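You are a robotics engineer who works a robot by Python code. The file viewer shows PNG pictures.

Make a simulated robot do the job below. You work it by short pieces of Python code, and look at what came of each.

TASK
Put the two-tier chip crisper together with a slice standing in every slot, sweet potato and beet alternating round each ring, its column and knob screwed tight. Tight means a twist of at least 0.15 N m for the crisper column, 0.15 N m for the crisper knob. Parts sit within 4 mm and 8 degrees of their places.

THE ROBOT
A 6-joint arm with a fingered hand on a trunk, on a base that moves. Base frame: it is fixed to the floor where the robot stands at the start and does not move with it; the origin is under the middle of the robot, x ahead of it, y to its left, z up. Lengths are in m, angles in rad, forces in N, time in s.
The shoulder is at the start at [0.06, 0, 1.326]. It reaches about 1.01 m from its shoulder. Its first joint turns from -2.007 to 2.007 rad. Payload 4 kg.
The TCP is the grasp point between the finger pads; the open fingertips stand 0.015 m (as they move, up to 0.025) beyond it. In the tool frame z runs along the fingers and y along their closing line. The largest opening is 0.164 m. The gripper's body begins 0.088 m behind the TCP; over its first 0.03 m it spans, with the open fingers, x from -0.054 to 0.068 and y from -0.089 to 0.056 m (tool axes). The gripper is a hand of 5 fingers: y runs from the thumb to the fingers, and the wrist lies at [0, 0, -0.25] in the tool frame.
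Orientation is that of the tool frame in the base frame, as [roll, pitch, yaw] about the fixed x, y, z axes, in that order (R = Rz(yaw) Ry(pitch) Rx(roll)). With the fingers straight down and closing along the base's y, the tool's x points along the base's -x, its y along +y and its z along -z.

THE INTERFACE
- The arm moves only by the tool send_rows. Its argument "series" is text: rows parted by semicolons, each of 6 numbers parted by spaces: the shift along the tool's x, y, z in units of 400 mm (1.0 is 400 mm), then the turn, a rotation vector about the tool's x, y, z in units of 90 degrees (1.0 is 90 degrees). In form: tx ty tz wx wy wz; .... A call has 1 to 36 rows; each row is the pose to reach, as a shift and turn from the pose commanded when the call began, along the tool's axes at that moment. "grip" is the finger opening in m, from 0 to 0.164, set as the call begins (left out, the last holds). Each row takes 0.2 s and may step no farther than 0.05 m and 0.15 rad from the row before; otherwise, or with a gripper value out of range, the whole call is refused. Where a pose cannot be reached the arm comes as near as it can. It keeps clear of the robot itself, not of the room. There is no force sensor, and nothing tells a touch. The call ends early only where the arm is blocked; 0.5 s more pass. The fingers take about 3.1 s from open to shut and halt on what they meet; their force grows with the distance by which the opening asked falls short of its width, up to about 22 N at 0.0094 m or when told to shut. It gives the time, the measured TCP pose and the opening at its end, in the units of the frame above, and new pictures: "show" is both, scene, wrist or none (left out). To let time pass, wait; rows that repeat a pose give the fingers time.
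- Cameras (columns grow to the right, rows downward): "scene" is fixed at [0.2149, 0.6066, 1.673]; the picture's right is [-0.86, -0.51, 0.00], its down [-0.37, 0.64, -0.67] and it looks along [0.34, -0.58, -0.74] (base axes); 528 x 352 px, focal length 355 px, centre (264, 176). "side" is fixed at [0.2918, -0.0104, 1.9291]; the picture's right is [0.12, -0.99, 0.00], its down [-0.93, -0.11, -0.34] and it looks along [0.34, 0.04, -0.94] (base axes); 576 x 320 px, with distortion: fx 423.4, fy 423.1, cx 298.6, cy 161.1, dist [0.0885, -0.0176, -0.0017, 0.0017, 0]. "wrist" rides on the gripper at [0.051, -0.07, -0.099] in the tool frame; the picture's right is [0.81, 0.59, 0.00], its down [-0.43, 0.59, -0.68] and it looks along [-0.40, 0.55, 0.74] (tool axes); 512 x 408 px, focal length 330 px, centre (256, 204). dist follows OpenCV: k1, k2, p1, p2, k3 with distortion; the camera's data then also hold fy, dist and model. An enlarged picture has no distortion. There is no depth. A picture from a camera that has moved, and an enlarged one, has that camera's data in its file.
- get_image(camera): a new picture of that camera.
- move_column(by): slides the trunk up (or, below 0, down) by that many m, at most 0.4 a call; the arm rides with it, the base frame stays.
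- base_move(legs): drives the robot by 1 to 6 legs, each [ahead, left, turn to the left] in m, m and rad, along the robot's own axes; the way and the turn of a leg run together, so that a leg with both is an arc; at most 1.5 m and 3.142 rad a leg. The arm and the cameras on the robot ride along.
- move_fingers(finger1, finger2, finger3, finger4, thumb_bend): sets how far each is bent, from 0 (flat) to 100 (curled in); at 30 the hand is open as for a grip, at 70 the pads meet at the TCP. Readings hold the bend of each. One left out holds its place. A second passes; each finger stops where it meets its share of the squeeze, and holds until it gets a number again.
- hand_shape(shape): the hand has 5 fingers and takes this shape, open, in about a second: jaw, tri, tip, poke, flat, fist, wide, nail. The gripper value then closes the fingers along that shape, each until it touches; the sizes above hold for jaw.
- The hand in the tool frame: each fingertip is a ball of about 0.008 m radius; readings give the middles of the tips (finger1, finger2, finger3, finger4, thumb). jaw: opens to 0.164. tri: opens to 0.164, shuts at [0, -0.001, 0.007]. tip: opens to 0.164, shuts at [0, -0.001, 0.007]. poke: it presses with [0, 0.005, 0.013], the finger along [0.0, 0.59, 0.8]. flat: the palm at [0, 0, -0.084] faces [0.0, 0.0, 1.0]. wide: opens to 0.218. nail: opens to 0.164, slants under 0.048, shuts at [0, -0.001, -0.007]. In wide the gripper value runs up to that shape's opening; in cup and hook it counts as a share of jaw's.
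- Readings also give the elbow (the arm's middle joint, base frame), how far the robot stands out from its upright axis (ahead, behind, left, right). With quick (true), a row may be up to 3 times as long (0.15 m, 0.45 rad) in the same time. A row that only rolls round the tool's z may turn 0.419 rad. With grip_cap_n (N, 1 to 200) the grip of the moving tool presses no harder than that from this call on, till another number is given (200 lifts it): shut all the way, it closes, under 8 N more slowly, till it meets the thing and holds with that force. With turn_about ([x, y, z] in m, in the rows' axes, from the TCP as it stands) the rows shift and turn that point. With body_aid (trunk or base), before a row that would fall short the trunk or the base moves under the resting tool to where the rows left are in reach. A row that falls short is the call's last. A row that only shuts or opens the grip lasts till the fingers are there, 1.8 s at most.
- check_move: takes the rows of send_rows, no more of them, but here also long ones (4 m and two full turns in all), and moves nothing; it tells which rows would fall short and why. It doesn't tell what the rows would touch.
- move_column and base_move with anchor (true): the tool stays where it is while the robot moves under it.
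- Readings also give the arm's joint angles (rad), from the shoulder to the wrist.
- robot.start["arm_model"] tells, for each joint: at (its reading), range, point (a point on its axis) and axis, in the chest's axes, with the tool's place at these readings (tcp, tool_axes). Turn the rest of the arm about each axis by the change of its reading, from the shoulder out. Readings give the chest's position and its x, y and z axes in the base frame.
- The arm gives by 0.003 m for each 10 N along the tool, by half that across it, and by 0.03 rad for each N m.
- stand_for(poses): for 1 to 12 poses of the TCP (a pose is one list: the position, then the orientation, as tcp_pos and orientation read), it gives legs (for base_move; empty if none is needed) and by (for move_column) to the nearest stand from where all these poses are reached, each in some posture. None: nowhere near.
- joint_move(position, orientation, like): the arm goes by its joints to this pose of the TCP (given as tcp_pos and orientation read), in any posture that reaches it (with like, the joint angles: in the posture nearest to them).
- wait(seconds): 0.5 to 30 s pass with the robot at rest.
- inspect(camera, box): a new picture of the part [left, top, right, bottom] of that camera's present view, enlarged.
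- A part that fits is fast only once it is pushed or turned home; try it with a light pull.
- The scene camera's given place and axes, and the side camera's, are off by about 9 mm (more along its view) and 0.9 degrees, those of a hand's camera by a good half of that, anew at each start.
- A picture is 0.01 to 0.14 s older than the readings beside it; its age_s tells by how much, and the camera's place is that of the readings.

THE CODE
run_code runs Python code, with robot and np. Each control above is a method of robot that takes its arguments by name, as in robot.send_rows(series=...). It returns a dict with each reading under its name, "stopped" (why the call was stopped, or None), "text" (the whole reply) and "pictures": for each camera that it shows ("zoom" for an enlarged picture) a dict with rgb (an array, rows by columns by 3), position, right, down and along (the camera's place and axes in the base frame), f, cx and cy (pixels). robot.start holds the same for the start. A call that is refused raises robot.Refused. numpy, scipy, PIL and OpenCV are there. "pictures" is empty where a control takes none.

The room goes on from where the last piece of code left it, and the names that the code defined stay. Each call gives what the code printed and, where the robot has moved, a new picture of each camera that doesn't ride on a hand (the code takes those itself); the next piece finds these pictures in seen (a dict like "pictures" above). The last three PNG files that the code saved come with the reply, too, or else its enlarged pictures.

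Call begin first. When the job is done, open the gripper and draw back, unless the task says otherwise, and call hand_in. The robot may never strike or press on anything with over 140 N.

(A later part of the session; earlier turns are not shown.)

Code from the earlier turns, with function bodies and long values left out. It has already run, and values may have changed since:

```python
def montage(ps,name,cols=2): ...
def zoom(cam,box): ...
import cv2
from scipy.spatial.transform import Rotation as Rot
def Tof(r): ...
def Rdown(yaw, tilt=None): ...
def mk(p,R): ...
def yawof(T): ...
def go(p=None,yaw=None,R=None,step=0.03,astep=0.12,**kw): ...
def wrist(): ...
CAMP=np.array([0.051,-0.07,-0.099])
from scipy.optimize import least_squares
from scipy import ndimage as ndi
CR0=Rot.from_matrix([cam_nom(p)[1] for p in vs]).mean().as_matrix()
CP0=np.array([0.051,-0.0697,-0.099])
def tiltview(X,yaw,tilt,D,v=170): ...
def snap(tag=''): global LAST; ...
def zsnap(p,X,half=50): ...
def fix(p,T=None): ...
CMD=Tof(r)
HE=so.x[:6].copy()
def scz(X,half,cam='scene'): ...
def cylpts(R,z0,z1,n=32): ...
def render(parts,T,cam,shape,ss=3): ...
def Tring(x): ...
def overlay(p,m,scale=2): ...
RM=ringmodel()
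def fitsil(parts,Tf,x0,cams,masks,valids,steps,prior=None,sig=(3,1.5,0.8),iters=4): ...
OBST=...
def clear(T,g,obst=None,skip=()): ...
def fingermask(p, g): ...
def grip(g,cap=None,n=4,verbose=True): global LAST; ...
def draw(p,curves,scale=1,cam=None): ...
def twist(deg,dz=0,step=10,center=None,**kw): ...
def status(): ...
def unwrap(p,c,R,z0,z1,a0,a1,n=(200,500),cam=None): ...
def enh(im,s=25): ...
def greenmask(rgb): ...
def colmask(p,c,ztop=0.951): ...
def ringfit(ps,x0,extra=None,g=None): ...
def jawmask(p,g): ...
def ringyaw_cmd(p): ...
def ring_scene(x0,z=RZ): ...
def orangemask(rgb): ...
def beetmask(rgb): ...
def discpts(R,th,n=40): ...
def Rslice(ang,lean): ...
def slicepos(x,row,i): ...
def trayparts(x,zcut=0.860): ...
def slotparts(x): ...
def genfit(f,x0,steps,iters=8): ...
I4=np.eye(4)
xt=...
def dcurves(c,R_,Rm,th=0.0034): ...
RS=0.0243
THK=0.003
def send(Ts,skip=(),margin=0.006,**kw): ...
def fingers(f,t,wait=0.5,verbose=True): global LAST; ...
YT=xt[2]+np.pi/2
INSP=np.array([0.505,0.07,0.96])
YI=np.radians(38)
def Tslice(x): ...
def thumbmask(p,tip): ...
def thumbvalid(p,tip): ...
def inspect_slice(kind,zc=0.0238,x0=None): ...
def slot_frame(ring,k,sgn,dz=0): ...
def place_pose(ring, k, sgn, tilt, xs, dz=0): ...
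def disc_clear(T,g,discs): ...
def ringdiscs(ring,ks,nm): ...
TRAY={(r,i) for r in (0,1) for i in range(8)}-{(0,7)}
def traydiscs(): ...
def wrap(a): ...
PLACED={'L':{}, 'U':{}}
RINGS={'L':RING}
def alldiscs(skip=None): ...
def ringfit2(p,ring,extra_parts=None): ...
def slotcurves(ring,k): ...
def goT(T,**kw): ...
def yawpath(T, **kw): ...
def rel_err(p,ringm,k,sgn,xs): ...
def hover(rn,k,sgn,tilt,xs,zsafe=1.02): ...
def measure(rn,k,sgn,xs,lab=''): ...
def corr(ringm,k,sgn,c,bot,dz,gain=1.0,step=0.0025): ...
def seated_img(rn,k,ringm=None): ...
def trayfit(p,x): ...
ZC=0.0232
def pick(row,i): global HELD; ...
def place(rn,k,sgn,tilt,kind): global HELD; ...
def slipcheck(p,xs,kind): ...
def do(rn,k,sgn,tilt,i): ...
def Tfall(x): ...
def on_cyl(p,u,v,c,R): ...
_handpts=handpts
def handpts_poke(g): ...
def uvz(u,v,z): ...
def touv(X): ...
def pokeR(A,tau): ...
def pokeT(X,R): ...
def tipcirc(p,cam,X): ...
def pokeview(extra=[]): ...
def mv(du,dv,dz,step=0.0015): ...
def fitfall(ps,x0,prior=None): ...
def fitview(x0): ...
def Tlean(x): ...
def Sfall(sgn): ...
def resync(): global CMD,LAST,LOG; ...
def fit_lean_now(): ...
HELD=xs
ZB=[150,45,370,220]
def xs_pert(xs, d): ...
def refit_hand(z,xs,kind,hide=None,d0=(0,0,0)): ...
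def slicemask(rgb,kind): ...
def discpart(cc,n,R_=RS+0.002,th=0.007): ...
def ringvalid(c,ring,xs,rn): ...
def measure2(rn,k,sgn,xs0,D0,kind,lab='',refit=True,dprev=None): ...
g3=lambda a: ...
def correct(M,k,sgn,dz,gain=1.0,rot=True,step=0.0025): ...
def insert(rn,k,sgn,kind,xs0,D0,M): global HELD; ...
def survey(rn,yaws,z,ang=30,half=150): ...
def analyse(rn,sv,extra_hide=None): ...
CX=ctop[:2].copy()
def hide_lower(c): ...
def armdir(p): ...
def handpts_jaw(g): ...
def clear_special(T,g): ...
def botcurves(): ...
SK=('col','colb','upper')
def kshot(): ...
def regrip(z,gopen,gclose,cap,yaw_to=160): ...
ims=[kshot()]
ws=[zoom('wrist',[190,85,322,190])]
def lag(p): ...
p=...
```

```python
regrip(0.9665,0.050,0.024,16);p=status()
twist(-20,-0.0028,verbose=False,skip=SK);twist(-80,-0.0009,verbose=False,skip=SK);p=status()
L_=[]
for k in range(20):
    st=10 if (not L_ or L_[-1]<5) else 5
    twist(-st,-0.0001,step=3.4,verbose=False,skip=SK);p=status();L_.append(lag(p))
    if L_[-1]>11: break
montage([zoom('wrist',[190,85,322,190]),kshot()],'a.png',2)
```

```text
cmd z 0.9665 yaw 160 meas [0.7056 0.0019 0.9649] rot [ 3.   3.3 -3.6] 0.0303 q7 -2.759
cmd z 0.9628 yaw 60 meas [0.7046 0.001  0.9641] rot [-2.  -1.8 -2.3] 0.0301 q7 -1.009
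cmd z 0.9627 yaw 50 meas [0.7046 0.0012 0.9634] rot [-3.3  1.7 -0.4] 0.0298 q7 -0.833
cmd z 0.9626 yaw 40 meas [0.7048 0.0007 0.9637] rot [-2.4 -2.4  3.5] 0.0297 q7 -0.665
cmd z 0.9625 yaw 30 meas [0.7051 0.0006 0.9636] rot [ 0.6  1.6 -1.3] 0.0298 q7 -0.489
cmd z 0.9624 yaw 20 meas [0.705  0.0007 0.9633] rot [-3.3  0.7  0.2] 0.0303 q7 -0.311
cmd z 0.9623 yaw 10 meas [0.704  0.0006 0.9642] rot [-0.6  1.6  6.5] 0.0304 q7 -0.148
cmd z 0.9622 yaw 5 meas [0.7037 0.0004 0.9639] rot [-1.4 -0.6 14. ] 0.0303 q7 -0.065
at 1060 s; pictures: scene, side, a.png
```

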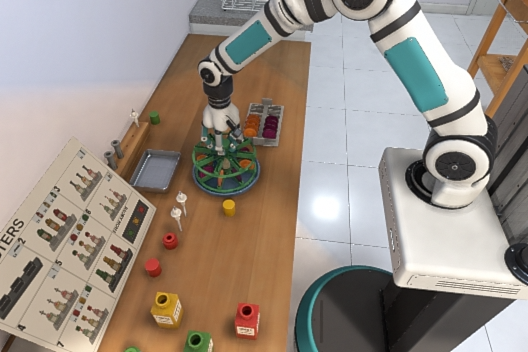

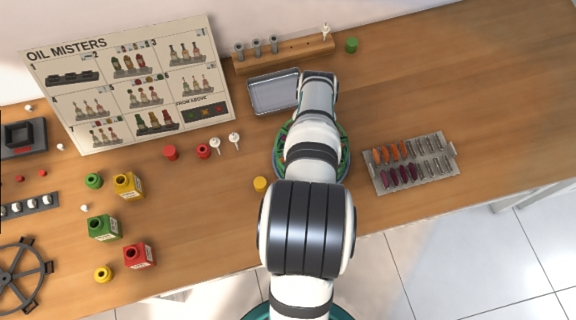

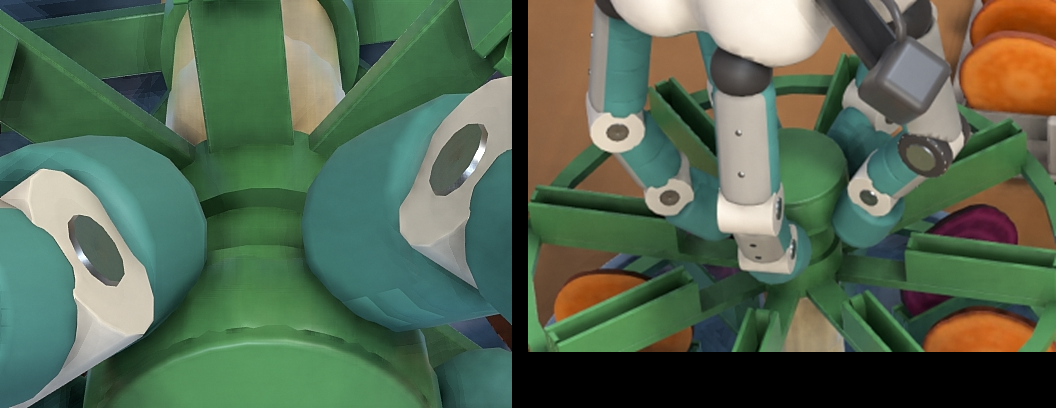

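```python
p=status();w0=wrist()
grip(0.050,n=6);p=status();w1=wrist()
go(CMD[:3,3]+[0,0,0.09],step=0.01,skip=SK,verbose=False)
robot.hand_shape(shape='tri');robot.send_rows(series='0 0 0 0 0 0',grip=0.14);LAST=robot.wait(seconds=3);GAPM=0.14;handpts=_handpts
OBST['col']=(CX[0],CX[1],0.0195,0.969)
CENTRE=[cylpts(0.015,0.868,0.920)+np.r_[CX,0],cylpts(0.015,0.938,0.953)+np.r_[CX,0],cylpts(0.0215,0.951,0.970)+np.r_[CX,0]]
svU=survey('U',[0,-80,90],1.07)
def fit_both(c,x0):
    v=fingermask(c,0.14)&(render(CENTRE+[discpart(cc,n,RS+0.003) for cc,n in alldiscs().values()],I4,c,(408,512),1)<0.5);m=greenmask(c['rgb'])
    x=np.array(x0,float)
    for sg in (4,1.5):
        f=lambda x:cv2.GaussianBlur((np.maximum(render(RM,Tring([x[0],x[1],x[2],x[3]]),c,(408,512),2),render(RM,Tring([x[4],x[5],x[2]-0.0656,x[6]]),c,(408,512),2))-m)*v,(0,0),sg).ravel()
        x=genfit(f,x,[4e-4,4e-4,6e-4,5e-3,4e-4,4e-4,5e-3],6)
    return x
ims=[]
for p,zz in svU:
    c=fix(zz);x=fit_both(c,[0.7055,0.0006,0.9247,0.37,0.7055,0.001,0.40]);print(x)
    ims.append(overlay(c,np.maximum(render(RM,Tring(x[:4]),c,(408,512)),render(RM,Tring([x[4],x[5],x[2]-0.0656,x[6]]),c,(408,512))),1))
montage(ims+[scz(np.r_[CX,0.91],55)],'a.png',2)
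```

```text
cmd z 0.9622 yaw 5 meas [0.7037 0.0006 0.9639] rot [-2.5 -0.2 16.3] 0.0303 q7 -0.065
gap 0.0507 [[0.0196, 0.0275, 0.0069], [-0.0202, 0.0264, 0.0066], [-0.0003, -0.0328, 0.0064]]
cmd z 0.9622 yaw 5 meas [0.7052 0.0009 0.9611] rot [-0.3 -0.9  1.3] 0.0507 q7 -0.054
[0.7047 0.0007 0.9243 0.3668 0.7049 0.0008 0.3926]
[0.7047 0.0011 0.9251 0.3669 0.7046 0.0009 0.3872]
[0.7046 0.001  0.9248 0.3668 0.7046 0.0011 0.3924]
at 1083 s; pictures: scene, side, a.png
```

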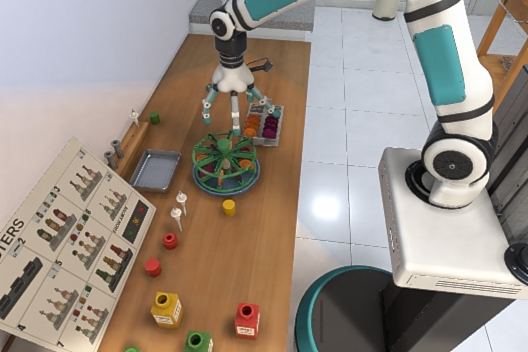

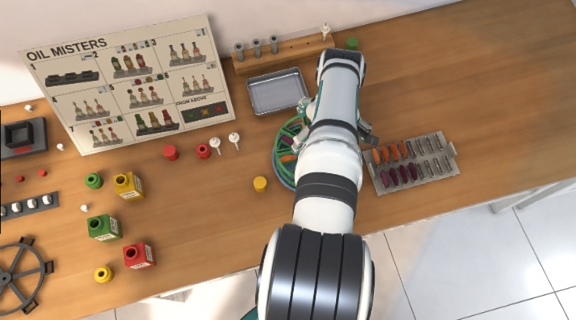

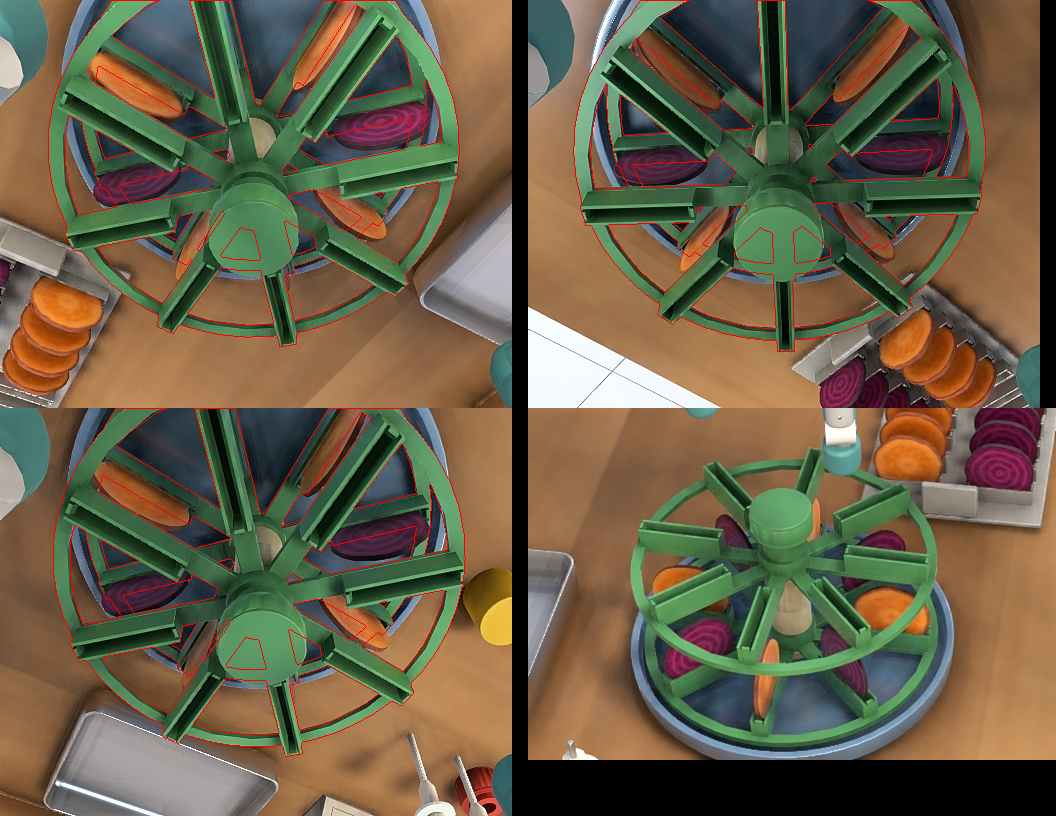

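```python
CX=np.array([0.7047,0.0009])
RINGS['U']=dict(c=np.r_[CX,0.9247],a=0.3668);RINGS['L']=dict(c=np.r_[CX,0.8591],a=0.391)
OBST['col']=(CX[0],CX[1],0.0195,0.969);OBST['colb']=(CX[0],CX[1],0.0135,0.9215);OBST['upper']=(CX[0],CX[1],0.097,0.978)
CENTRE=[cylpts(0.015,0.868,0.920)+np.r_[CX,0],cylpts(0.015,0.938,0.953)+np.r_[CX,0],cylpts(0.0215,0.951,0.970)+np.r_[CX,0]]
XT_=np.array([0,-0.0018,0.0235,np.radians(9),0])
for k in range(8):
    for sgn in (1,-1):
        o_=[]
        for tl in (3,7,11):
            T=place_pose(RINGS['U'],k,sgn,np.radians(tl),XT_)
            a_=disc_clear(T,0.014,ringdiscs(RINGS['U'],[j for j in range(8) if j!=k],'U'));c_=clear(T,0.014,skip=('upper',))
            U=T.copy();U[2,3]=1.05
            o_.append('%d: %s %.0f %s %.0f'%(tl,a_[0],a_[1]*1e3,c_[0],c_[1]*1e3))
        print(k,sgn,'rel %.0f'%np.degrees(wrap(yawof(T)-armdir(T[:3,3]))),' | '.join(o_))
for ri in sorted(TRAY): print(ri,clear(mk(slicepos(xt,*ri)+[0,0,ZC],Rdown(YT)),0.014),'rel %.0f'%np.degrees(wrap(YT-armdir(slicepos(xt,*ri)))))
print(clear(mk(INSP,Rdown(YI)),0.014))
```

```text
0 1 rel -72 3: U3 -1 col 29 | 7: U3 7 col 31 | 11: U3 15 col 33
0 -1 rel 105 3: U5 -1 col 29 | 7: U5 7 col 31 | 11: U5 15 col 33
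1 1 rel -31 3: U4 -1 pumpA 20 | 7: U4 7 pumpA 16 | 11: U4 15 pumpA 15
1 -1 rel 146 3: U6 -1 col 29 | 7: U6 7 col 31 | 11: U6 15 col 33
2 1 rel 13 3: U5 -1 col 29 | 7: U5 7 col 31 | 11: U5 15 col 33
2 -1 rel -170 3: U7 -1 pumpA 15 | 7: U7 7 pumpA 10 | 11: U7 15 pumpA 8
3 1 rel 62 3: U6 -1 col 29 | 7: U6 7 col 31 | 11: U6 15 col 33
3 -1 rel -122 3: U0 -1 col 29 | 7: U0 7 col 31 | 11: U0 15 col 33
4 1 rel 113 3: U7 -1 col 29 | 7: U7 7 col 31 | 11: U7 15 col 33
4 -1 rel -71 3: U1 -1 col 29 | 7: U1 7 col 31 | 11: U1 15 col 33
5 1 rel 162 3: U0 -1 col 29 | 7: U0 7 col 31 | 11: U0 15 col 33
5 -1 rel -22 3: U2 -1 col 29 | 7: U2 7 col 31 | 11: U2 15 col 33
6 1 rel -153 3: U1 -1 col 29 | 7: U1 7 col 31 | 11: U1 15 col 33
6 -1 rel 23 3: U3 -1 col 29 | 7: U3 7 col 31 | 11: U3 15 col 33
7 1 rel -112 3: U2 -1 col 29 | 7: U2 7 col 31 | 11: U2 15 col 33
7 -1 rel 65 3: U4 -1 col 29 | 7: U4 7 col 31 | 11: U4 15 col 33
(0, 0) ('upper', 0.0194) rel 127
(0, 1) ('upper', 0.045) rel 129
(0, 2) ('upper', 0.0708) rel 131
(0, 3) ('upper', 0.0956) rel 133
(1, 0) ('upper', 0.0454) rel 132
(1, 1) ('upper', 0.0674) rel 134
(1, 2) ('upper', 0.0903) rel 135
(1, 3) ('upper', 0.1139) rel 137
('upper', 0.0579)
at 1083 s; pictures: none, as the robot has not moved
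```

```python
ZSAFE=1.05
def setupper(z): OBST['upper']=(CX[0],CX[1],0.097,z)
def pick2(row,i):
    global HELD,GAPM
    SP=slicepos(xt,row,i)
    go([CMD[0,3],CMD[1,3],max(CMD[2,3],ZSAFE)],verbose=False);setupper(0.978)
    yawpath(mk([SP[0],SP[1],ZSAFE],Rdown(YT)),verbose=False)
    r=fingers(67.5,65,0.5,False)
    for it in range(8):
        if LAST['fingertips'][1][1]<0.0135 and LAST['fingertips'][4][1]>-0.021: break
        fingers(67.5,65,1.0,False)
    GAPM=0.014
    go([SP[0],SP[1],0.93],step=0.025,verbose=False);go([SP[0],SP[1],0.908],step=0.007,verbose=False)
    p=snap();d,e=trayfit(p,xt);err=SP+d+[0,0,ZC]-p['T'][:3,3]
    print('pick',row,i,'tray off',np.round(d*1e3,1),'move',np.round(err*1e3,1),'e %.0f'%e,[LAST['fingertips'][j] for j in (1,2,4)])
    assert np.abs(d).max()<0.004 and np.abs(err[:2]).max()<0.005 and LAST['fingertips'][1][1]<0.0135
    dz=0.5*err[2]+0.5*(SP[2]+ZC-0.908)
    go(CMD[:3,3]+[err[0],err[1],-0.002],step=0.003,verbose=False);go(CMD[:3,3]+[0,0,dz+0.002],step=0.003,verbose=False)
    p=snap();d,e=trayfit(p,xt);st=(np.linalg.inv(p['T'])@np.r_[SP+d,1])[:3];print('  in tool',np.round(st*1e3,1),'tray off',np.round(d*1e3,1))
    z=zoom('wrist',[150,60,370,235]);z['T']=p['T'];im=draw(z,dcurves(SP+d,RS,Rslice(xt[2],0),THK))
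    if abs(st[1])>0.0012 or abs(st[2]-ZC)>0.0012:
        dd=CMD[:3,:3]@np.array([0,st[1],st[2]-ZC]);go(CMD[:3,3]+dd,verbose=False);st=st-np.array([0,st[1],st[2]-ZC])
    fingers(67.5,68,0.5,False);fingers(70,71,1.0,False)
    go(CMD[:3,3]+[0,0,0.018],step=0.003,verbose=False)
    TRAY.discard((row,i))
    go([CMD[0,3],CMD[1,3],1.04],step=0.015,verbose=False)
    yawpath(mk([INSP[0],INSP[1],1.04],Rdown(YI)),verbose=False)
    go(INSP,YI,step=0.015,verbose=False)
    xs,ims,mm=inspect_slice(row,st[2]+0.0004);HELD=xs
    D0,e,m,v=refit_hand(zoom('wrist',ZB),xs,row)
    print('  baseline %.1f'%np.degrees(D0[0]),np.round(D0[1:]*1e3,1))
    assert abs(xs[3])<0.27 and abs(xs[4])<0.12 and abs(xs[0])<0.004 and abs(xs[2]-0.024)<0.004
    return xs,D0,[im]+ims
def do2(k,sgn,tilt,i):
    kind=k%2
    xs,D0,ims=pick2(kind,i)
    setupper(0.942)
    hover('U',k,sgn,tilt,xs,ZSAFE)
    M=measure2('U',k,sgn,xs,D0,kind,'hover')
    if not(abs(M['c'][0])<0.005 and abs(M['bot'][1])<0.007 and abs(M['lean'])<0.13):
        montage(ims+[M['im']],'a.png',2);raise RuntimeError('hover off')
    return [ims[1]]+insert('U',k,sgn,kind,xs,D0,M)
out=do2(5,-1,3,3);montage(out,'a.png',2)
```

```text
pick 1 3 tray off [-0.5 -0.4 -0.1] move [  0.8  -1.4 -12.7] e 7 [[0.009, 0.0117, 0.0063], [-0.0071, 0.0108, 0.0067], [0.0007, -0.0177, 0.0078]]
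  in tool [ 1.2  0.5 22.6] tray off [-0.2 -0.5 -0.1]
slice c mm [ 0.5 -1.  24.1] lean 7.3 yaw 1.1 deg off [-4.1  1.1] pinch y 1.0 vs 1.7 err 256
  baseline -1.2 [0.6 0.1]
clear ('L5', 0.0489) ('upper', 0.0157)
hover ring [0.7042 0.0003 0.9242 0.3667] | hand dlean -4.4 slip 1.2 -2.9 | along -2.0 up 17.2 across 2.3 lean -4.4 yaw 0.1
 near ring [0.7041 0.0016 0.9245 0.3689] | hand dlean -4.6 slip 1.5 -3.1 | along -0.7 up 16.5 across 0.3 lean -0.0 yaw 0.3
 in   ring [0.7041 0.0008 0.9248 0.3677] | hand dlean -2.7 slip 1.5 -3.0 | along -0.7 up 7.3 across 0.4 lean -0.1 yaw 0.3
 down ring [0.7054 0.0008 0.9247 0.3684] | hand dlean -3.3 slip 1.4 -3.2 | along 0.0 up -1.6 across 0.6 lean -0.1 yaw 0.3
at 1126 s; pictures: scene, side, a.png
```

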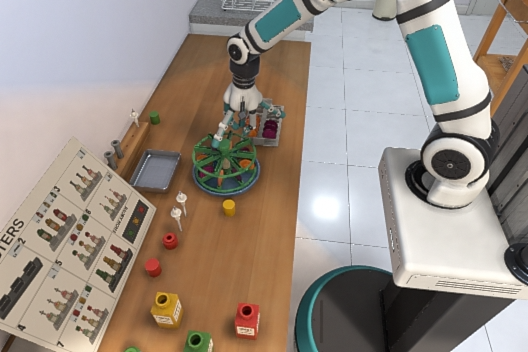

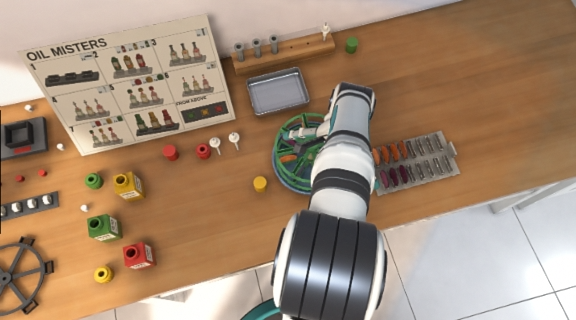

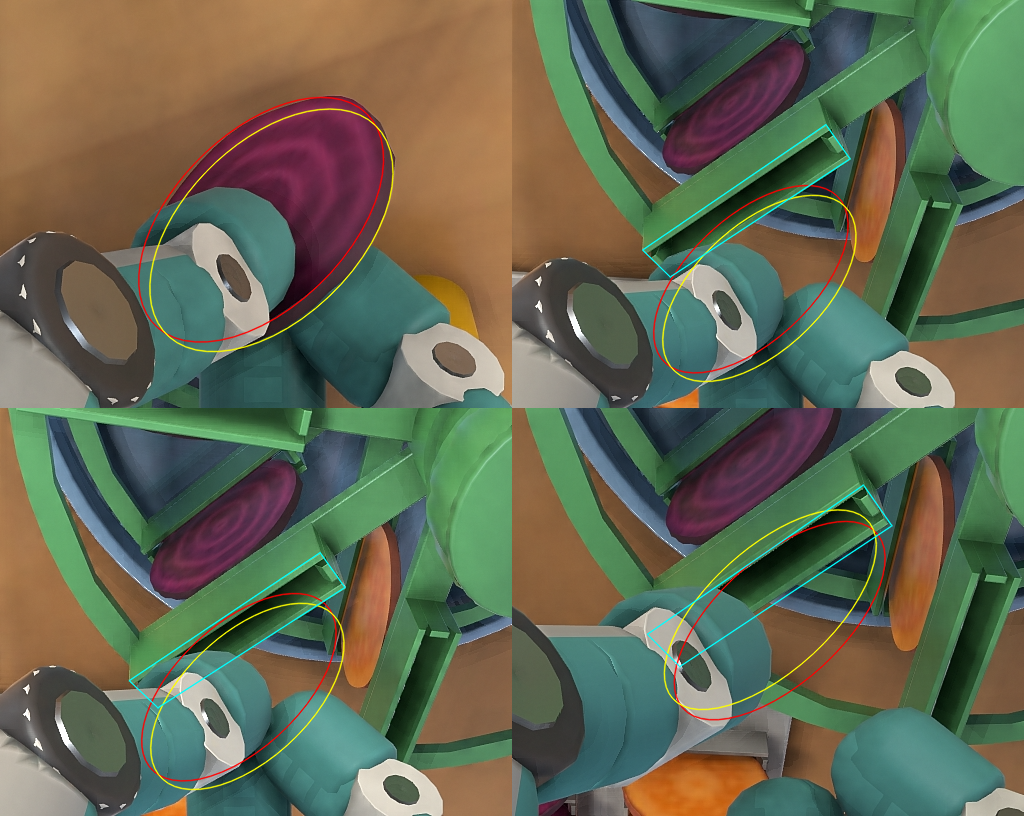

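```python
del PLACED['U'][5]
go([CMD[0,3],CMD[1,3],1.08],verbose=False);setupper(0.978)
yawpath(mk([0.78,-0.28,1.08],Rdown(np.radians(100))),verbose=False)
robot.send_rows(series='0 0 0 0 0 0',grip=0.14);LAST=robot.wait(seconds=3);GAPM=0.14
montage([zoom('scene',[170,110,330,217]),zoom('scene',[200,170,400,303]),zoom('side',[230,110,410,210]),zoom('side',[180,170,450,320])],'a.png',2)
```

```text
at 1136 s; pictures: scene, side, a.png
```

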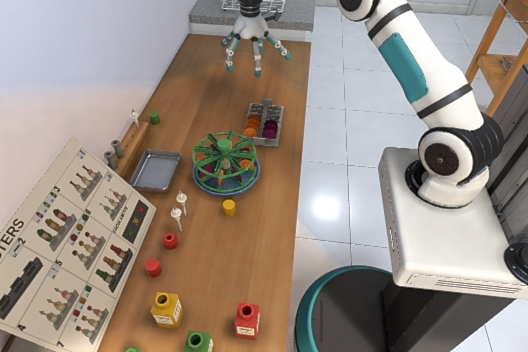

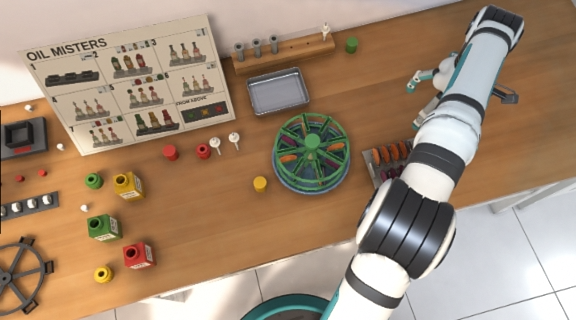

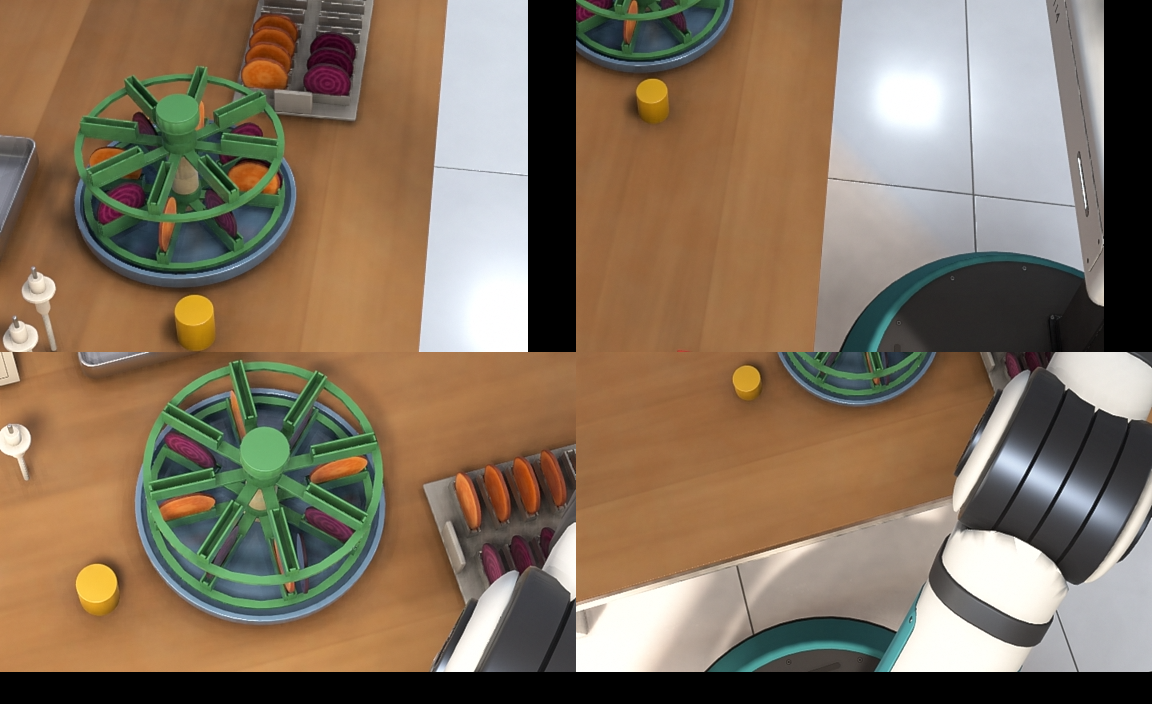

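```python
import inspect as _insp
print(status())
```

```text
save (p, name, scale=1)
montage (ps, name, cols=2)
zoom (cam, box)
ray (p, u, v)
onz (p, u, v, z)
tri (*obs)
proj (p, X)
P (x, y, z, yaw=3.5555926535897933)
Tof (r)
Rdown (yaw, tilt=None)
mk (p, R)
yawof (T)
rows_for (T0, Ts)
interp (T0, T1, step=0.03, astep=0.12)
resid (r)
send (Ts, skip=(), margin=0.006, **kw)
wrist ()
nt (p)
W (n, t, z)
lookpos (X, yaw, z, ang=33)
view (tag='')
least_squares (fun, x0, jac='2-point', bounds=(-inf, inf), method='trf', ftol=1e-08, xtol=1e-08, gtol=1e-08, x_scale=None, loss='linear', f_scale=1.0, diff_step=None, tr_solver=None, tr_options=None, jac_sparsity=None, max_nfev=None, verbose=0, args=(), kwargs=None, callback=None, workers=None)
cam_nom (p)
sil_blue (p)
campose (T, he)
pert (T, d)
circ_res (pc, Rc, uv, c, R, f=330.5, cx=256, cy=204)
resf (x)
pose_from_pic (p)
avgT (Ts, w=None)
tiltview (X, yaw, tilt, D, v=170)
snap (tag='')
zsnap (p, X, half=50)
fix (p, T=None)
sil2 (p)
addz (name, i, z, u, v)
addf (name, L)
slotpt (c, ang, r, s, z)
rf (x)
scz (X, half, cam='scene')
camT ()
toolcam (p=None)
onplane (p, u, v, n, d0)
boxpts (r0, r1, hw, z0, z1, a)
cylpts (R, z0, z1, n=32)
ringmodel (Ri=0.089, Ro=0.096)
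render (parts, T, cam, shape, ss=3)
greenmask (rgb)
tealmask (rgb)
Tring (x)
overlay (p, m, scale=2)
fitsil (parts, Tf, x0, cams, masks, valids, steps, prior=None, sig=(3, 1.5, 0.8), iters=4)
ringfit (ps, x0, extra=None, g=None)
calib (obs, c0)
fixS (p)
fixD (p)
handpts (g)
clear (T, g, obst=None, skip=())
rebase (n=30)
fingermask (p, g)
servo_delta (p, target)
grip (g, cap=None, n=4, verbose=True)
ring_in_tool (p, x0, g=0.032)
circ (c, R, n=60, Rm=None)
draw (p, curves, scale=1, cam=None)
colcurves (T)
twist (deg, dz=0, step=10, center=None, **kw)
status ()
colshot ()
regrip (z, gopen, gclose, cap, yaw_to=160)
ribshot ()
unwrap (p, c, R, z0, z1, a0, a1, n=(200, 500), cam=None)
enh (im, s=25)
colmask (p, c, ztop=0.951)
jawmask (p, g)
ringyaw_cmd (p)
ring_scene (x0, z=0.8588)
orangemask (rgb)
beetmask (rgb)
discpts (R, th, n=40)
Rslice (ang, lean)
slicepos (x, row, i)
trayparts (x, zcut=0.86)
slotparts (x)
genfit (f, x0, steps, iters=8)
dcurves (c, R_, Rm, th=0.0034)
_send (Ts, verbose=True, check=True, **kw)
fingers (f, t, wait=0.5, verbose=True)
Tslice (x)
thumbmask (p, tip)
inspect_slice (kind, zc=0.0238, x0=None)
thumbvalid (p, tip)
slot_frame (ring, k, sgn, dz=0)
place_pose (ring, k, sgn, tilt, xs, dz=0)
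disc_clear (T, g, discs)
ringdiscs (ring, ks, nm)
traydiscs ()
armdir (p)
wrap (a)
alldiscs (skip=None)
ringfit2 (p, ring, extra_parts=None)
slotcurves (ring, k)
goT (T, **kw)
yawpath (T, **kw)
rel_err (p, ringm, k, sgn, xs)
hover (rn, k, sgn, tilt, xs, zsafe=1.02)
measure (rn, k, sgn, xs, lab='')
corr (ringm, k, sgn, c, bot, dz, gain=1.0, step=0.0025)
seated_img (rn, k, ringm=None)
trayfit (p, x)
pick (row, i)
place (rn, k, sgn, tilt, kind)
slipcheck (p, xs, kind)
do (rn, k, sgn, tilt, i)
survey (rn, yaws, z, ang=30, half=150)
Tfall (x)
on_cyl (p, u, v, c, R)
_handpts (g)
handpts_poke (g)
uvz (u, v, z)
touv (X)
pokeR (A, tau)
pokeT (X, R)
tipcirc (p, cam, X)
pokeview (extra=[])
mv (du, dv, dz, step=0.0015)
fitfall (ps, x0, prior=None)
fitview (x0)
Tlean (x)
Sfall (sgn)
resync ()
fit_lean_now ()
xs_pert (xs, d)
refit_hand (z, xs, kind, hide=None, d0=(0, 0, 0))
slicemask (rgb, kind)
discpart (cc, n, R_=0.026299999999999997, th=0.007)
ringvalid (c, ring, xs, rn)
measure2 (rn, k, sgn, xs0, D0, kind, lab='', refit=True, dprev=None)
g3 (a)
correct (M, k, sgn, dz, gain=1.0, rot=True, step=0.0025)
insert (rn, k, sgn, kind, xs0, D0, M)
analyse (rn, sv, extra_hide=None)
hide_lower (c)
handpts_jaw (g)
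clear_special (T, g)
botcurves ()
kshot ()
lag (p)
fit_both (c, x0)
setupper (z)
pick2 (row, i)
do2 (k, sgn, tilt, i)
cmd z 1.0800 yaw 100 meas [ 0.7819 -0.2802  1.0786] rot [-2.1 -0.2  0.8] 0.1381 q7 -2.133
{'position': array([ 0.7442, -0.3569,  1.1784]), 'right': array([-0.8988,  0.4383,  0.0002]), 'down': array([0.3228, 0.6618, 0.6767]), 'along': array([ 0.2964,  0.6083, -0.7363]), 'f': 330.5, 'cx': 256.0, 'cy': 204.0, 'age_s': 0.044, 'rgb': array([[[197, 144,  97],
        [199, 145,  99],
        [199, 145, 101],
        ...,
        [127,  94,  64],
        [127,  94,  63],
        [128,  96,  62]],

       [[195, 143,  96],
        [195, 143,  97],
        [192, 140,  95],
        ...,
        [125,  91,  61],
        [126,  93,  62],
        [129,  96,  64]],

       [[196, 144,  98],
        [192, 141,  95],
        [190, 139,  94],
        ...,
        [124,  91,  61],
        [125,  92,  62],
        [125,  92,  61]],

       ...,

       [[103, 109, 113],
        [105, 112, 116],
        [108, 114, 119],
        ...,
        [166, 167, 162],
        [170, 170, 165],
        [172, 172, 167]],

       [[102, 109, 112],
        [108, 114, 118],
        [109, 115, 119],
        ...,
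        [163, 164, 158],
        [166, 166, 161],
        [171, 172, 167]],

       [[110, 116, 120],
        [107, 112, 117],
        [112, 116, 121],
        ...,
        [161, 162, 156],
        [159, 160, 155],
        [165, 165, 161]]], shape=(408, 512, 3), dtype=uint8), 'CMD': array([[-0.9848, -0.1736,  0.    ,  0.78  ],
       [-0.1736,  0.9848, -0.    , -0.28  ],
       [-0.    ,  0.    , -1.    ,  1.08  ],
       [ 0.    ,  0.    ,  0.    ,  1.    ]]), 'tag': '', 'M': array([[-0.9846, -0.1747,  0.0006,  0.7816],
       [-0.1747,  0.9846, -0.0035, -0.2809],
       [ 0.    , -0.0036, -1.    ,  1.0779],
       [ 0.    ,  0.    ,  0.    ,  1.    ]]), 'P': array([[-0.9847, -0.1742, -0.0002,  0.7823],
       [-0.1742,  0.9847, -0.0006, -0.2794],
       [ 0.0003, -0.0006, -1.    ,  1.0793],
       [ 0.    ,  0.    ,  0.    ,  1.    ]]), 'T': array([[-0.9847, -0.1745,  0.0002,  0.7819],
       [-0.1745,  0.9847, -0.0021, -0.2802],
       [ 0.0001, -0.0021, -1.    ,  1.0786],
       [ 0.    ,  0.    ,  0.    ,  1.    ]])}
at 1136 s; pictures: scene, side
```

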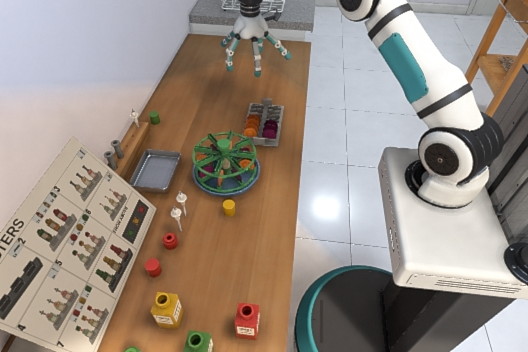

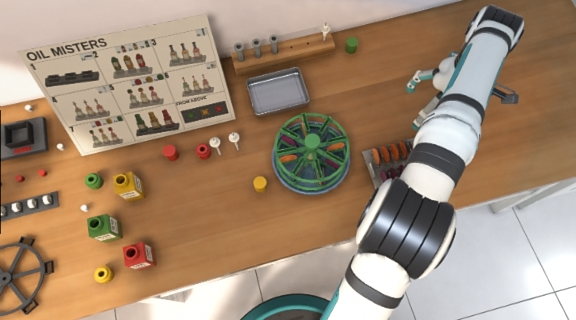

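```python
print(CAMP,CR0,CP0,HE,ZB)
a=scz(np.array([0.7047,0.0009,0.89]),44,'scene');b=scz(np.array([0.7047,0.0009,0.89]),48,'side')
print(a['rgb'].shape,b['rgb'].shape)
montage([a,b],'a.png',2)
```

```text
[ 0.051 -0.07  -0.099] [[ 0.8087 -0.433  -0.3981]
 [ 0.5882  0.595   0.5478]
 [-0.0003 -0.6771  0.7359]] [ 0.051  -0.0697 -0.099 ] [ 0.0029 -0.006  -0.0038 -0.0092  0.005   0.0085] [150, 45, 370, 220]
(352, 528, 3) (320, 576, 3)
at 1136 s; pictures: a.png
```

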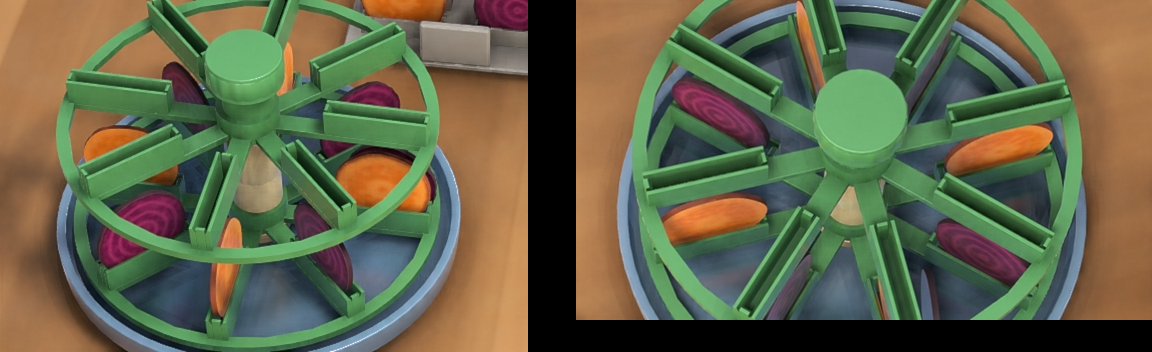

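```python
S4=slot_frame(RINGS['L'],4,1);print(S4[:3,3])
XF=S4[:3,3]+np.array([np.cos(np.radians(292)),np.sin(np.radians(292)),0])*0.012+[0,0,-0.008]
for yd in (60,100,140):
    for tl in (0,0.25,-0.25):
        T=tiltview(XF,np.radians(yd),tl,0.24,v=204)
        Rc=T[:3,:3]@CR0
        P_=handpts(0.14);X=P_[:,:3]@T[:3,:3].T+T[:3,3]
        print(yd,tl,np.round(T[:3,3],3),'look',np.round(Rc[:,2],2),clear(T,0.14),disc_clear(T,0.14,alldiscs()),'minz %.3f'%(X[:,2]-P_[:,3]).min())
```

```text
[ 0.6438 -0.0242  0.8868]
60 0 [ 0.579 -0.067  0.956] look [ 0.62  0.28 -0.74] ('upper', -0.0105) ('L4', 0.03) minz 0.940
60 0.25 [ 0.599 -0.058  0.973] look [ 0.43  0.19 -0.88] ('upper', -0.0105) ('L4', 0.0302) minz 0.937
60 -0.25 [ 0.563 -0.073  0.935] look [ 0.77  0.34 -0.55] ('upper', -0.0105) ('L4', 0.0304) minz 0.903
100 0 [ 0.615 -0.104  0.956] look [ 0.3   0.61 -0.74] ('upper', -0.0105) ('L4', 0.0297) minz 0.940
100 0.25 [ 0.625 -0.085  0.973] look [ 0.21  0.43 -0.88] ('upper', -0.0105) ('L4', 0.0276) minz 0.937
100 -0.25 [ 0.608 -0.119  0.935] look [ 0.37  0.75 -0.55] ('upper', -0.0105) ('t10', 0.0251) minz 0.903
140 0 [ 0.667 -0.109  0.956] look [-0.16  0.66 -0.74] ('upper', -0.0105) ('L4', 0.0295) minz 0.940
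140 0.25 [ 0.662 -0.088  0.973] look [-0.11  0.46 -0.88] ('upper', -0.0105) ('L4', 0.0263) minz 0.937
140 -0.25 [ 0.671 -0.125  0.935] look [-0.2   0.81 -0.55] ('upper', -0.0105) ('t00', 0.0084) minz 0.903
at 1136 s; pictures: none, as the robot has not moved
```

```python
def minz(T,g=None):
    P_=handpts(GAPM if g is None else g);X=P_[:,:3]@T[:3,:3].T+T[:3,3];return (X[:,2]-P_[:,3]).min()
VS=[]
for yd,tl,D in ((140,-0.2,0.33),(100,-0.3,0.34),(60,-0.3,0.34)):
    T=tiltview(XF,np.radians(yd),tl,D,v=190)
    print(yd,tl,np.round(T[:3,3],3),clear(T,0.14),disc_clear(T,0.14,alldiscs()),'minz %.3f'%minz(T))
    assert clear(T,0.14)[1]>0.01 and minz(T)>0.91
    if not VS:
        U=T.copy();U[2,3]=1.06;yawpath(U,verbose=False)
    yawpath(T,verbose=False)
    p=snap();z=zsnap(p,XF,60);VS.append((p,z))
montage([v[0] for v in VS]+[v[1] for v in VS],'a.png',3)
```

```text
140 -0.2 [ 0.686 -0.185  1.004] ('upper', 0.0298) ('t02', 0.0801) minz 0.974
100 -0.3 [ 0.572 -0.192  0.993] ('upper', 0.0598) ('t11', 0.1013) minz 0.958
60 -0.3 [ 0.489 -0.107  0.993] ('upper', 0.0648) ('L4', 0.1236) minz 0.958
at 1143 s; pictures: scene, side, a.png
```

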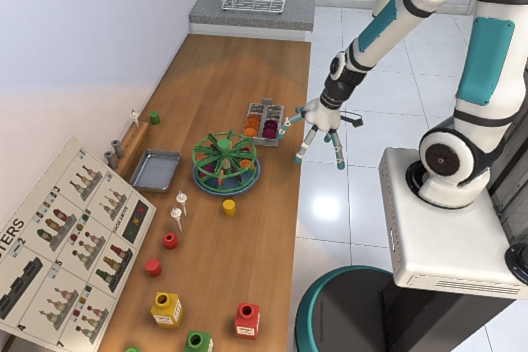

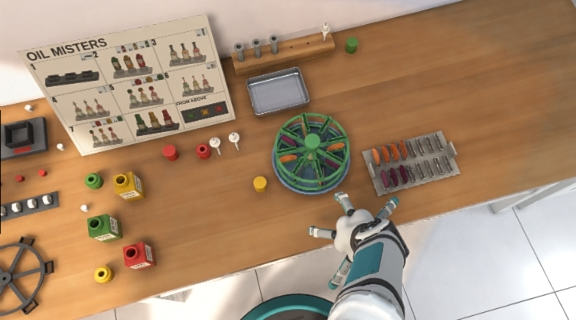

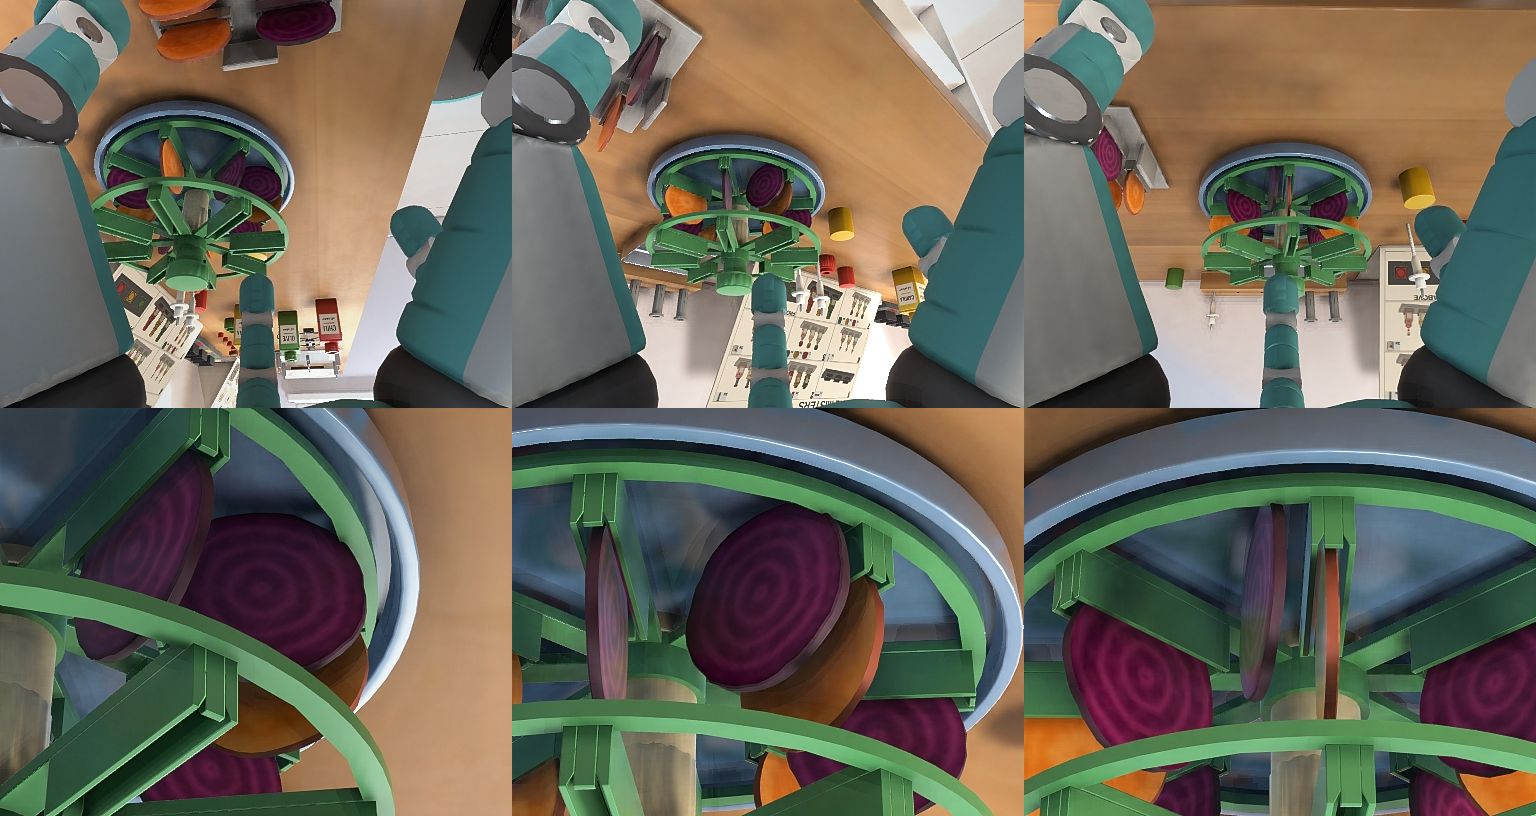

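```python
L=RINGS['L'];A4=L['a']+np.pi
U4=np.array([np.cos(A4),np.sin(A4),0]);V4=np.array([-np.sin(A4),np.cos(A4),0]);ZV=np.array([0,0,1.])
C0=np.array([L['c'][0],L['c'][1],0])
def uvw(u,v,z): return C0+u*U4+v*V4+z*ZV
def touvw(X): d=np.array(X)-C0;return np.round(np.array([d@U4,d@V4,d[2]])*1e3,1)
def Tst(x): # u,v,z, yaw (about z), lean (top toward +v)
    R=np.stack([U4,V4,ZV],1)@Rot.from_euler('z',x[3]).as_matrix()@Rot.from_euler('x',-x[4]).as_matrix()
    return mk(uvw(*x[:3]),R)
def fitst(zs,x0,skipviews=(),sig=(8,4,1.5)):
    cams=[];ms=[];va=[]
    for z in zs:
        c=fix(z) if 'T' in z else z;sh=c['rgb'].shape[:2]
        near=render([discpts(RS+0.008,0.022)],Tst(x0),c,sh,1)>0.5
        oth=[discpart(*alldiscs()[nm],RS+0.002) for nm in ('L5','L3')]
        occ=render(oth,I4,c,sh,1)>0.5
        up=render(RM,Tring([*RINGS['U']['c'],RINGS['U']['a']]),c,sh,1)>0.5
        occ|=ndi.binary_dilation(up,iterations=6)
        cams.append(c);ms.append(cv2.morphologyEx(slicemask(c['rgb'],1),cv2.MORPH_CLOSE,np.ones((5,5))));va.append((near&~occ).astype(np.float32))
    x,e=fitsil([discpts(RS,THK)],Tst,x0,cams,ms,va,[4e-4]*3+[0.02]*2,sig=sig,iters=6)
    print('u v z',np.round(x[:3]*1e3,1),'yaw %.1f lean %.1f'%(np.degrees(x[3]),np.degrees(x[4])),'e %.0f'%e)
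    T=Tst(x);return x,[draw(c,dcurves(T[:3,3],RS,T[:3,:3],THK)+slotcurves(L,4),1,c) for c in cams],[np.repeat((255*(0.7*m+0.3)*v).astype(np.uint8)[...,None],3,2) for m,v in zip(ms,va)]
xf,ims,mm=fitst([v[1] for v in VS],[0.066,0.011,0.877,0,0.1])
xf,ims,mm=fitst([v[1] for v in VS],xf)
montage(ims+mm,'a.png',3)
```

```text
u v z [ 68.1  15.5 876.8] yaw -7.0 lean -0.1 e 2072
u v z [ 68.1  15.5 876.8] yaw -7.0 lean -0.1 e 2071
at 1143 s; pictures: a.png
```

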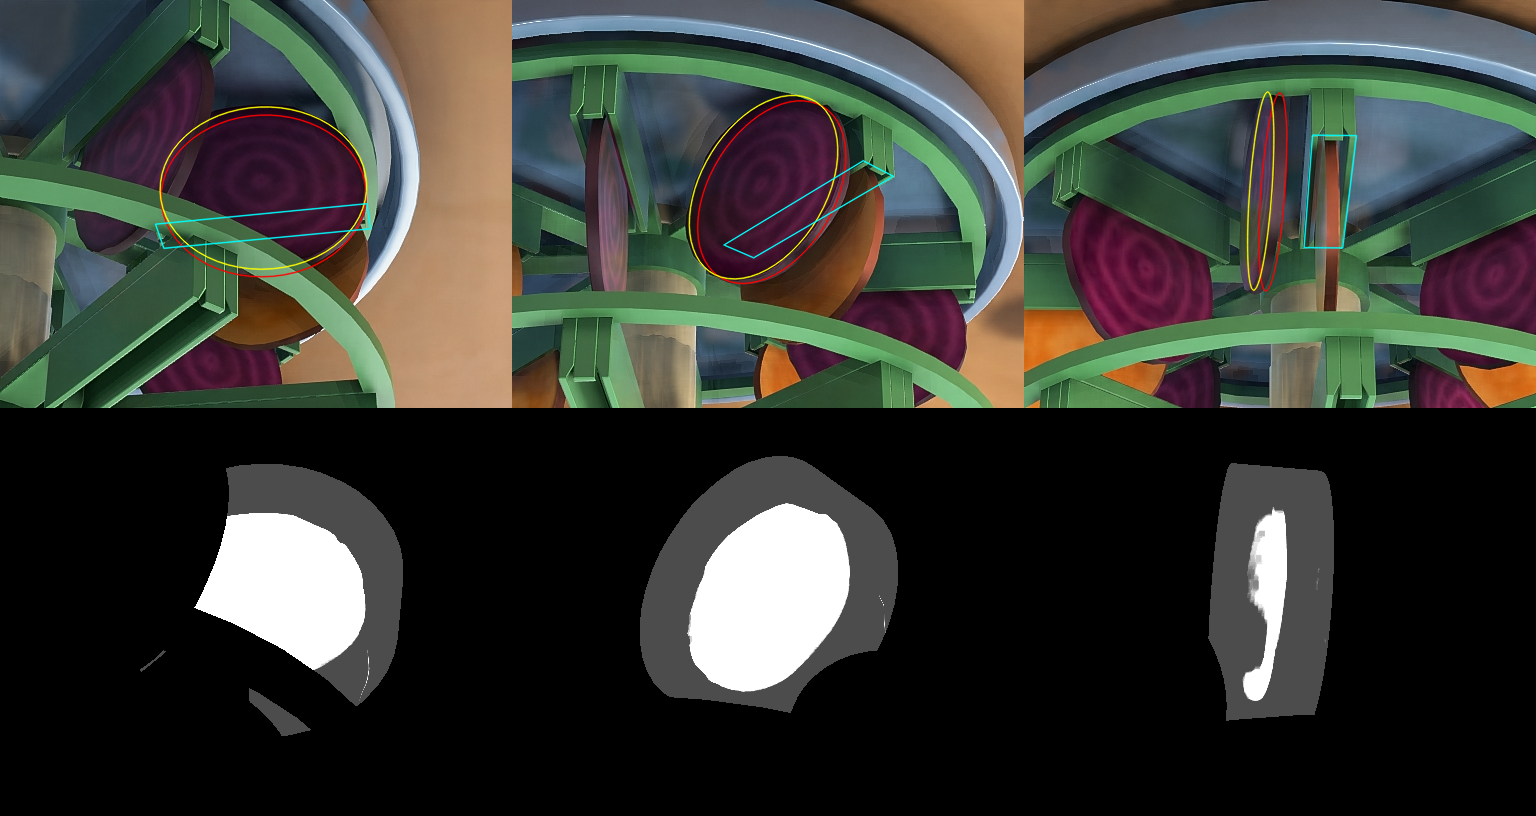

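```python
def Rtilt(az,tau,roll=0,sgn=1):
    # hand comes from azimuth az (deg), tilted tau from vertical; tool y horizontal (sgn=+1: y = az+90), then rolled about tool z
    a=np.radians(az);d=np.array([np.cos(a),np.sin(a),0]);t=np.radians(tau)
    z=-d*np.sin(t)-ZV*np.cos(t);y=sgn*np.cross(ZV,d);x=np.cross(y,z)
    return np.stack([x,y,z],1)@Rot.from_euler('z',np.radians(roll)).as_matrix()
print(np.degrees(yawof(CMD)), LAST['joint angles'])
go([0.50,0.0,1.08],verbose=False)
for sg in (1,-1):
  for az,tau in ((225,60),(202,60),(225,45)):
    T=mk([0.62,-0.04,1.08],Rtilt(az,tau,0,sg))
    T2=mk(uvw(0.085,0.025,0.888),Rtilt(az,tau,0,sg))
    r=robot.stand_for(poses=[list(T2[:3,3])+list(Rot.from_matrix(T2[:3,:3]).as_euler('xyz'))])
    print(sg,az,tau,r['text'][:200])
```

```text
61.24796441183397 [0.81, 0.059, 0.0, 2.539, 0.593, 0.394, -1.976]
1 225 60 legs: []
by: 0.0
1 202 60 legs: []
by: 0.0
1 225 45 legs: []
by: 0.0
-1 225 60 legs: []
by: 0.0
-1 202 60 legs: []
by: 0.0
-1 225 45 legs: []
by: 0.0
at 1145 s; pictures: scene, side
```

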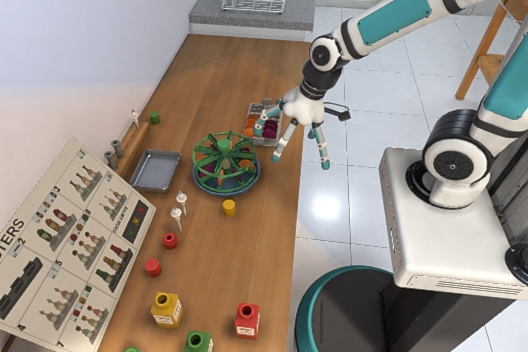

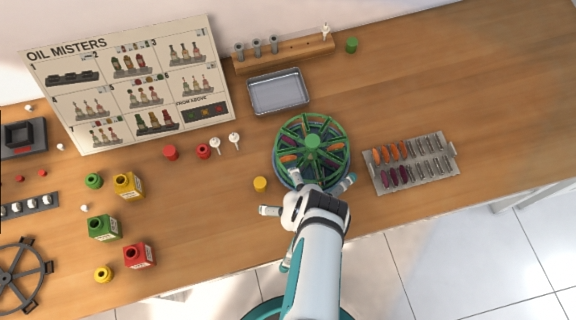

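```python
am=robot.start['arm_model']
AQ=np.array(am['at']);AP=np.array(am['point']);AA=np.array(am['axis']);AR=np.array(am['range'])
TOOL0=mk(am['tcp'],np.array(am['tool_axes']).T)
def chestT(): return mk(LAST['chest position'],np.array(LAST['chest axes']).T)
def fk(q,pts=False):
    G=np.eye(4);P_=[]
    for i in range(7):
        P_.append((chestT()@G@np.r_[AP[i],1])[:3])
        if i==2: continue
        R=Rot.from_rotvec(AA[i]/np.linalg.norm(AA[i])*(q[i]-AQ[i])).as_matrix();G=G@mk(AP[i]-R@AP[i],R)
    T=chestT()@G@TOOL0
    return (T,P_) if pts else T
def ik(T,q0):
    idx=[0,1,3,4,5,6]
    def f(x):
        q=np.zeros(7);q[idx]=x;F=fk(q);return np.r_[(F[:3,3]-T[:3,3])*3,Rot.from_matrix(F[:3,:3]@T[:3,:3].T).as_rotvec()]
    s=least_squares(f,np.array(q0)[idx]);q=np.zeros(7);q[idx]=s.x
    return q,np.linalg.norm(s.fun),float(np.min(np.minimum(q-AR[:,0],AR[:,1]-q)[idx]))
qn=np.array(LAST['joint angles']);print(np.round(fk(qn)-Tof(LAST),3))
for az,tau in ((202,0),(202,20),(202,40),(202,60),(225,0),(225,20),(225,40),(225,60),(225,70)):
    T2=mk(uvw(0.085,0.025,0.888 if tau>30 else 1.0),Rtilt(az,tau,0,1))
    for q0 in ([0.4,0.1,0,2.2,0,0.5,1.2],[0.4,0.1,0,2.2,0,-0.5,1.2]):
        q,e,m=ik(T2,q0);print(az,tau,np.round(q,2),'%.3f %.2f'%(e,m))
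```

```text
[[ 0.001  0.     0.002  0.   ]
 [ 0.001 -0.001  0.001  0.001]
 [-0.001  0.002  0.001  0.002]
 [ 0.     0.     0.     0.   ]]
202 0 [0.49 0.44 0.   1.92 0.   0.78 1.11] 0.000 0.63
202 0 [0.49 0.44 0.   1.92 0.   0.78 1.11] 0.000 0.63
202 20 [0.58 0.31 0.   2.17 0.48 0.4  0.6 ] 0.000 0.39
202 20 [0.58 0.31 0.   2.17 0.48 0.4  0.6 ] 0.000 0.39
202 40 [ 0.69  0.64  0.    2.3  -0.85 -0.55  1.81] 0.000 0.26
202 40 [ 0.69  0.64  0.    2.3  -0.85 -0.55  1.81] 0.000 0.26
202 60 [ 0.79  0.83  0.    2.33 -0.76 -1.06  1.56] 0.000 0.23
202 60 [ 0.79  0.83  0.    2.33 -0.76 -1.06  1.56] 0.000 0.23
225 0 [0.49 0.44 0.   1.92 0.   0.78 0.71] 0.000 0.63
225 0 [0.49 0.44 0.   1.92 0.   0.78 0.71] 0.000 0.63
225 20 [0.63 0.36 0.   2.1  0.57 0.57 0.1 ] 0.000 0.47
225 20 [ 0.63  0.36  0.    2.1  -2.57 -0.57  3.24] 0.000 -0.24
225 40 [ 0.79  0.69  0.    2.15 -1.54 -0.63  2.05] 0.000 0.41
225 40 [ 0.79  0.69  0.    2.15 -1.54 -0.63  2.05] 0.000 0.41
225 60 [ 0.92  0.86  0.    2.13 -1.38 -1.01  1.74] 0.000 0.40
225 60 [ 0.92  0.86  0.    2.13 -1.38 -1.01  1.74] 0.000 0.40
225 70 [ 0.97  0.98  0.    2.08 -1.37 -1.2   1.66] 0.000 0.21
225 70 [ 0.97  0.98  0.    2.08 -1.37 -1.2   1.66] 0.000 0.21
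at 1145 s; pictures: none, as the robot has not moved
```

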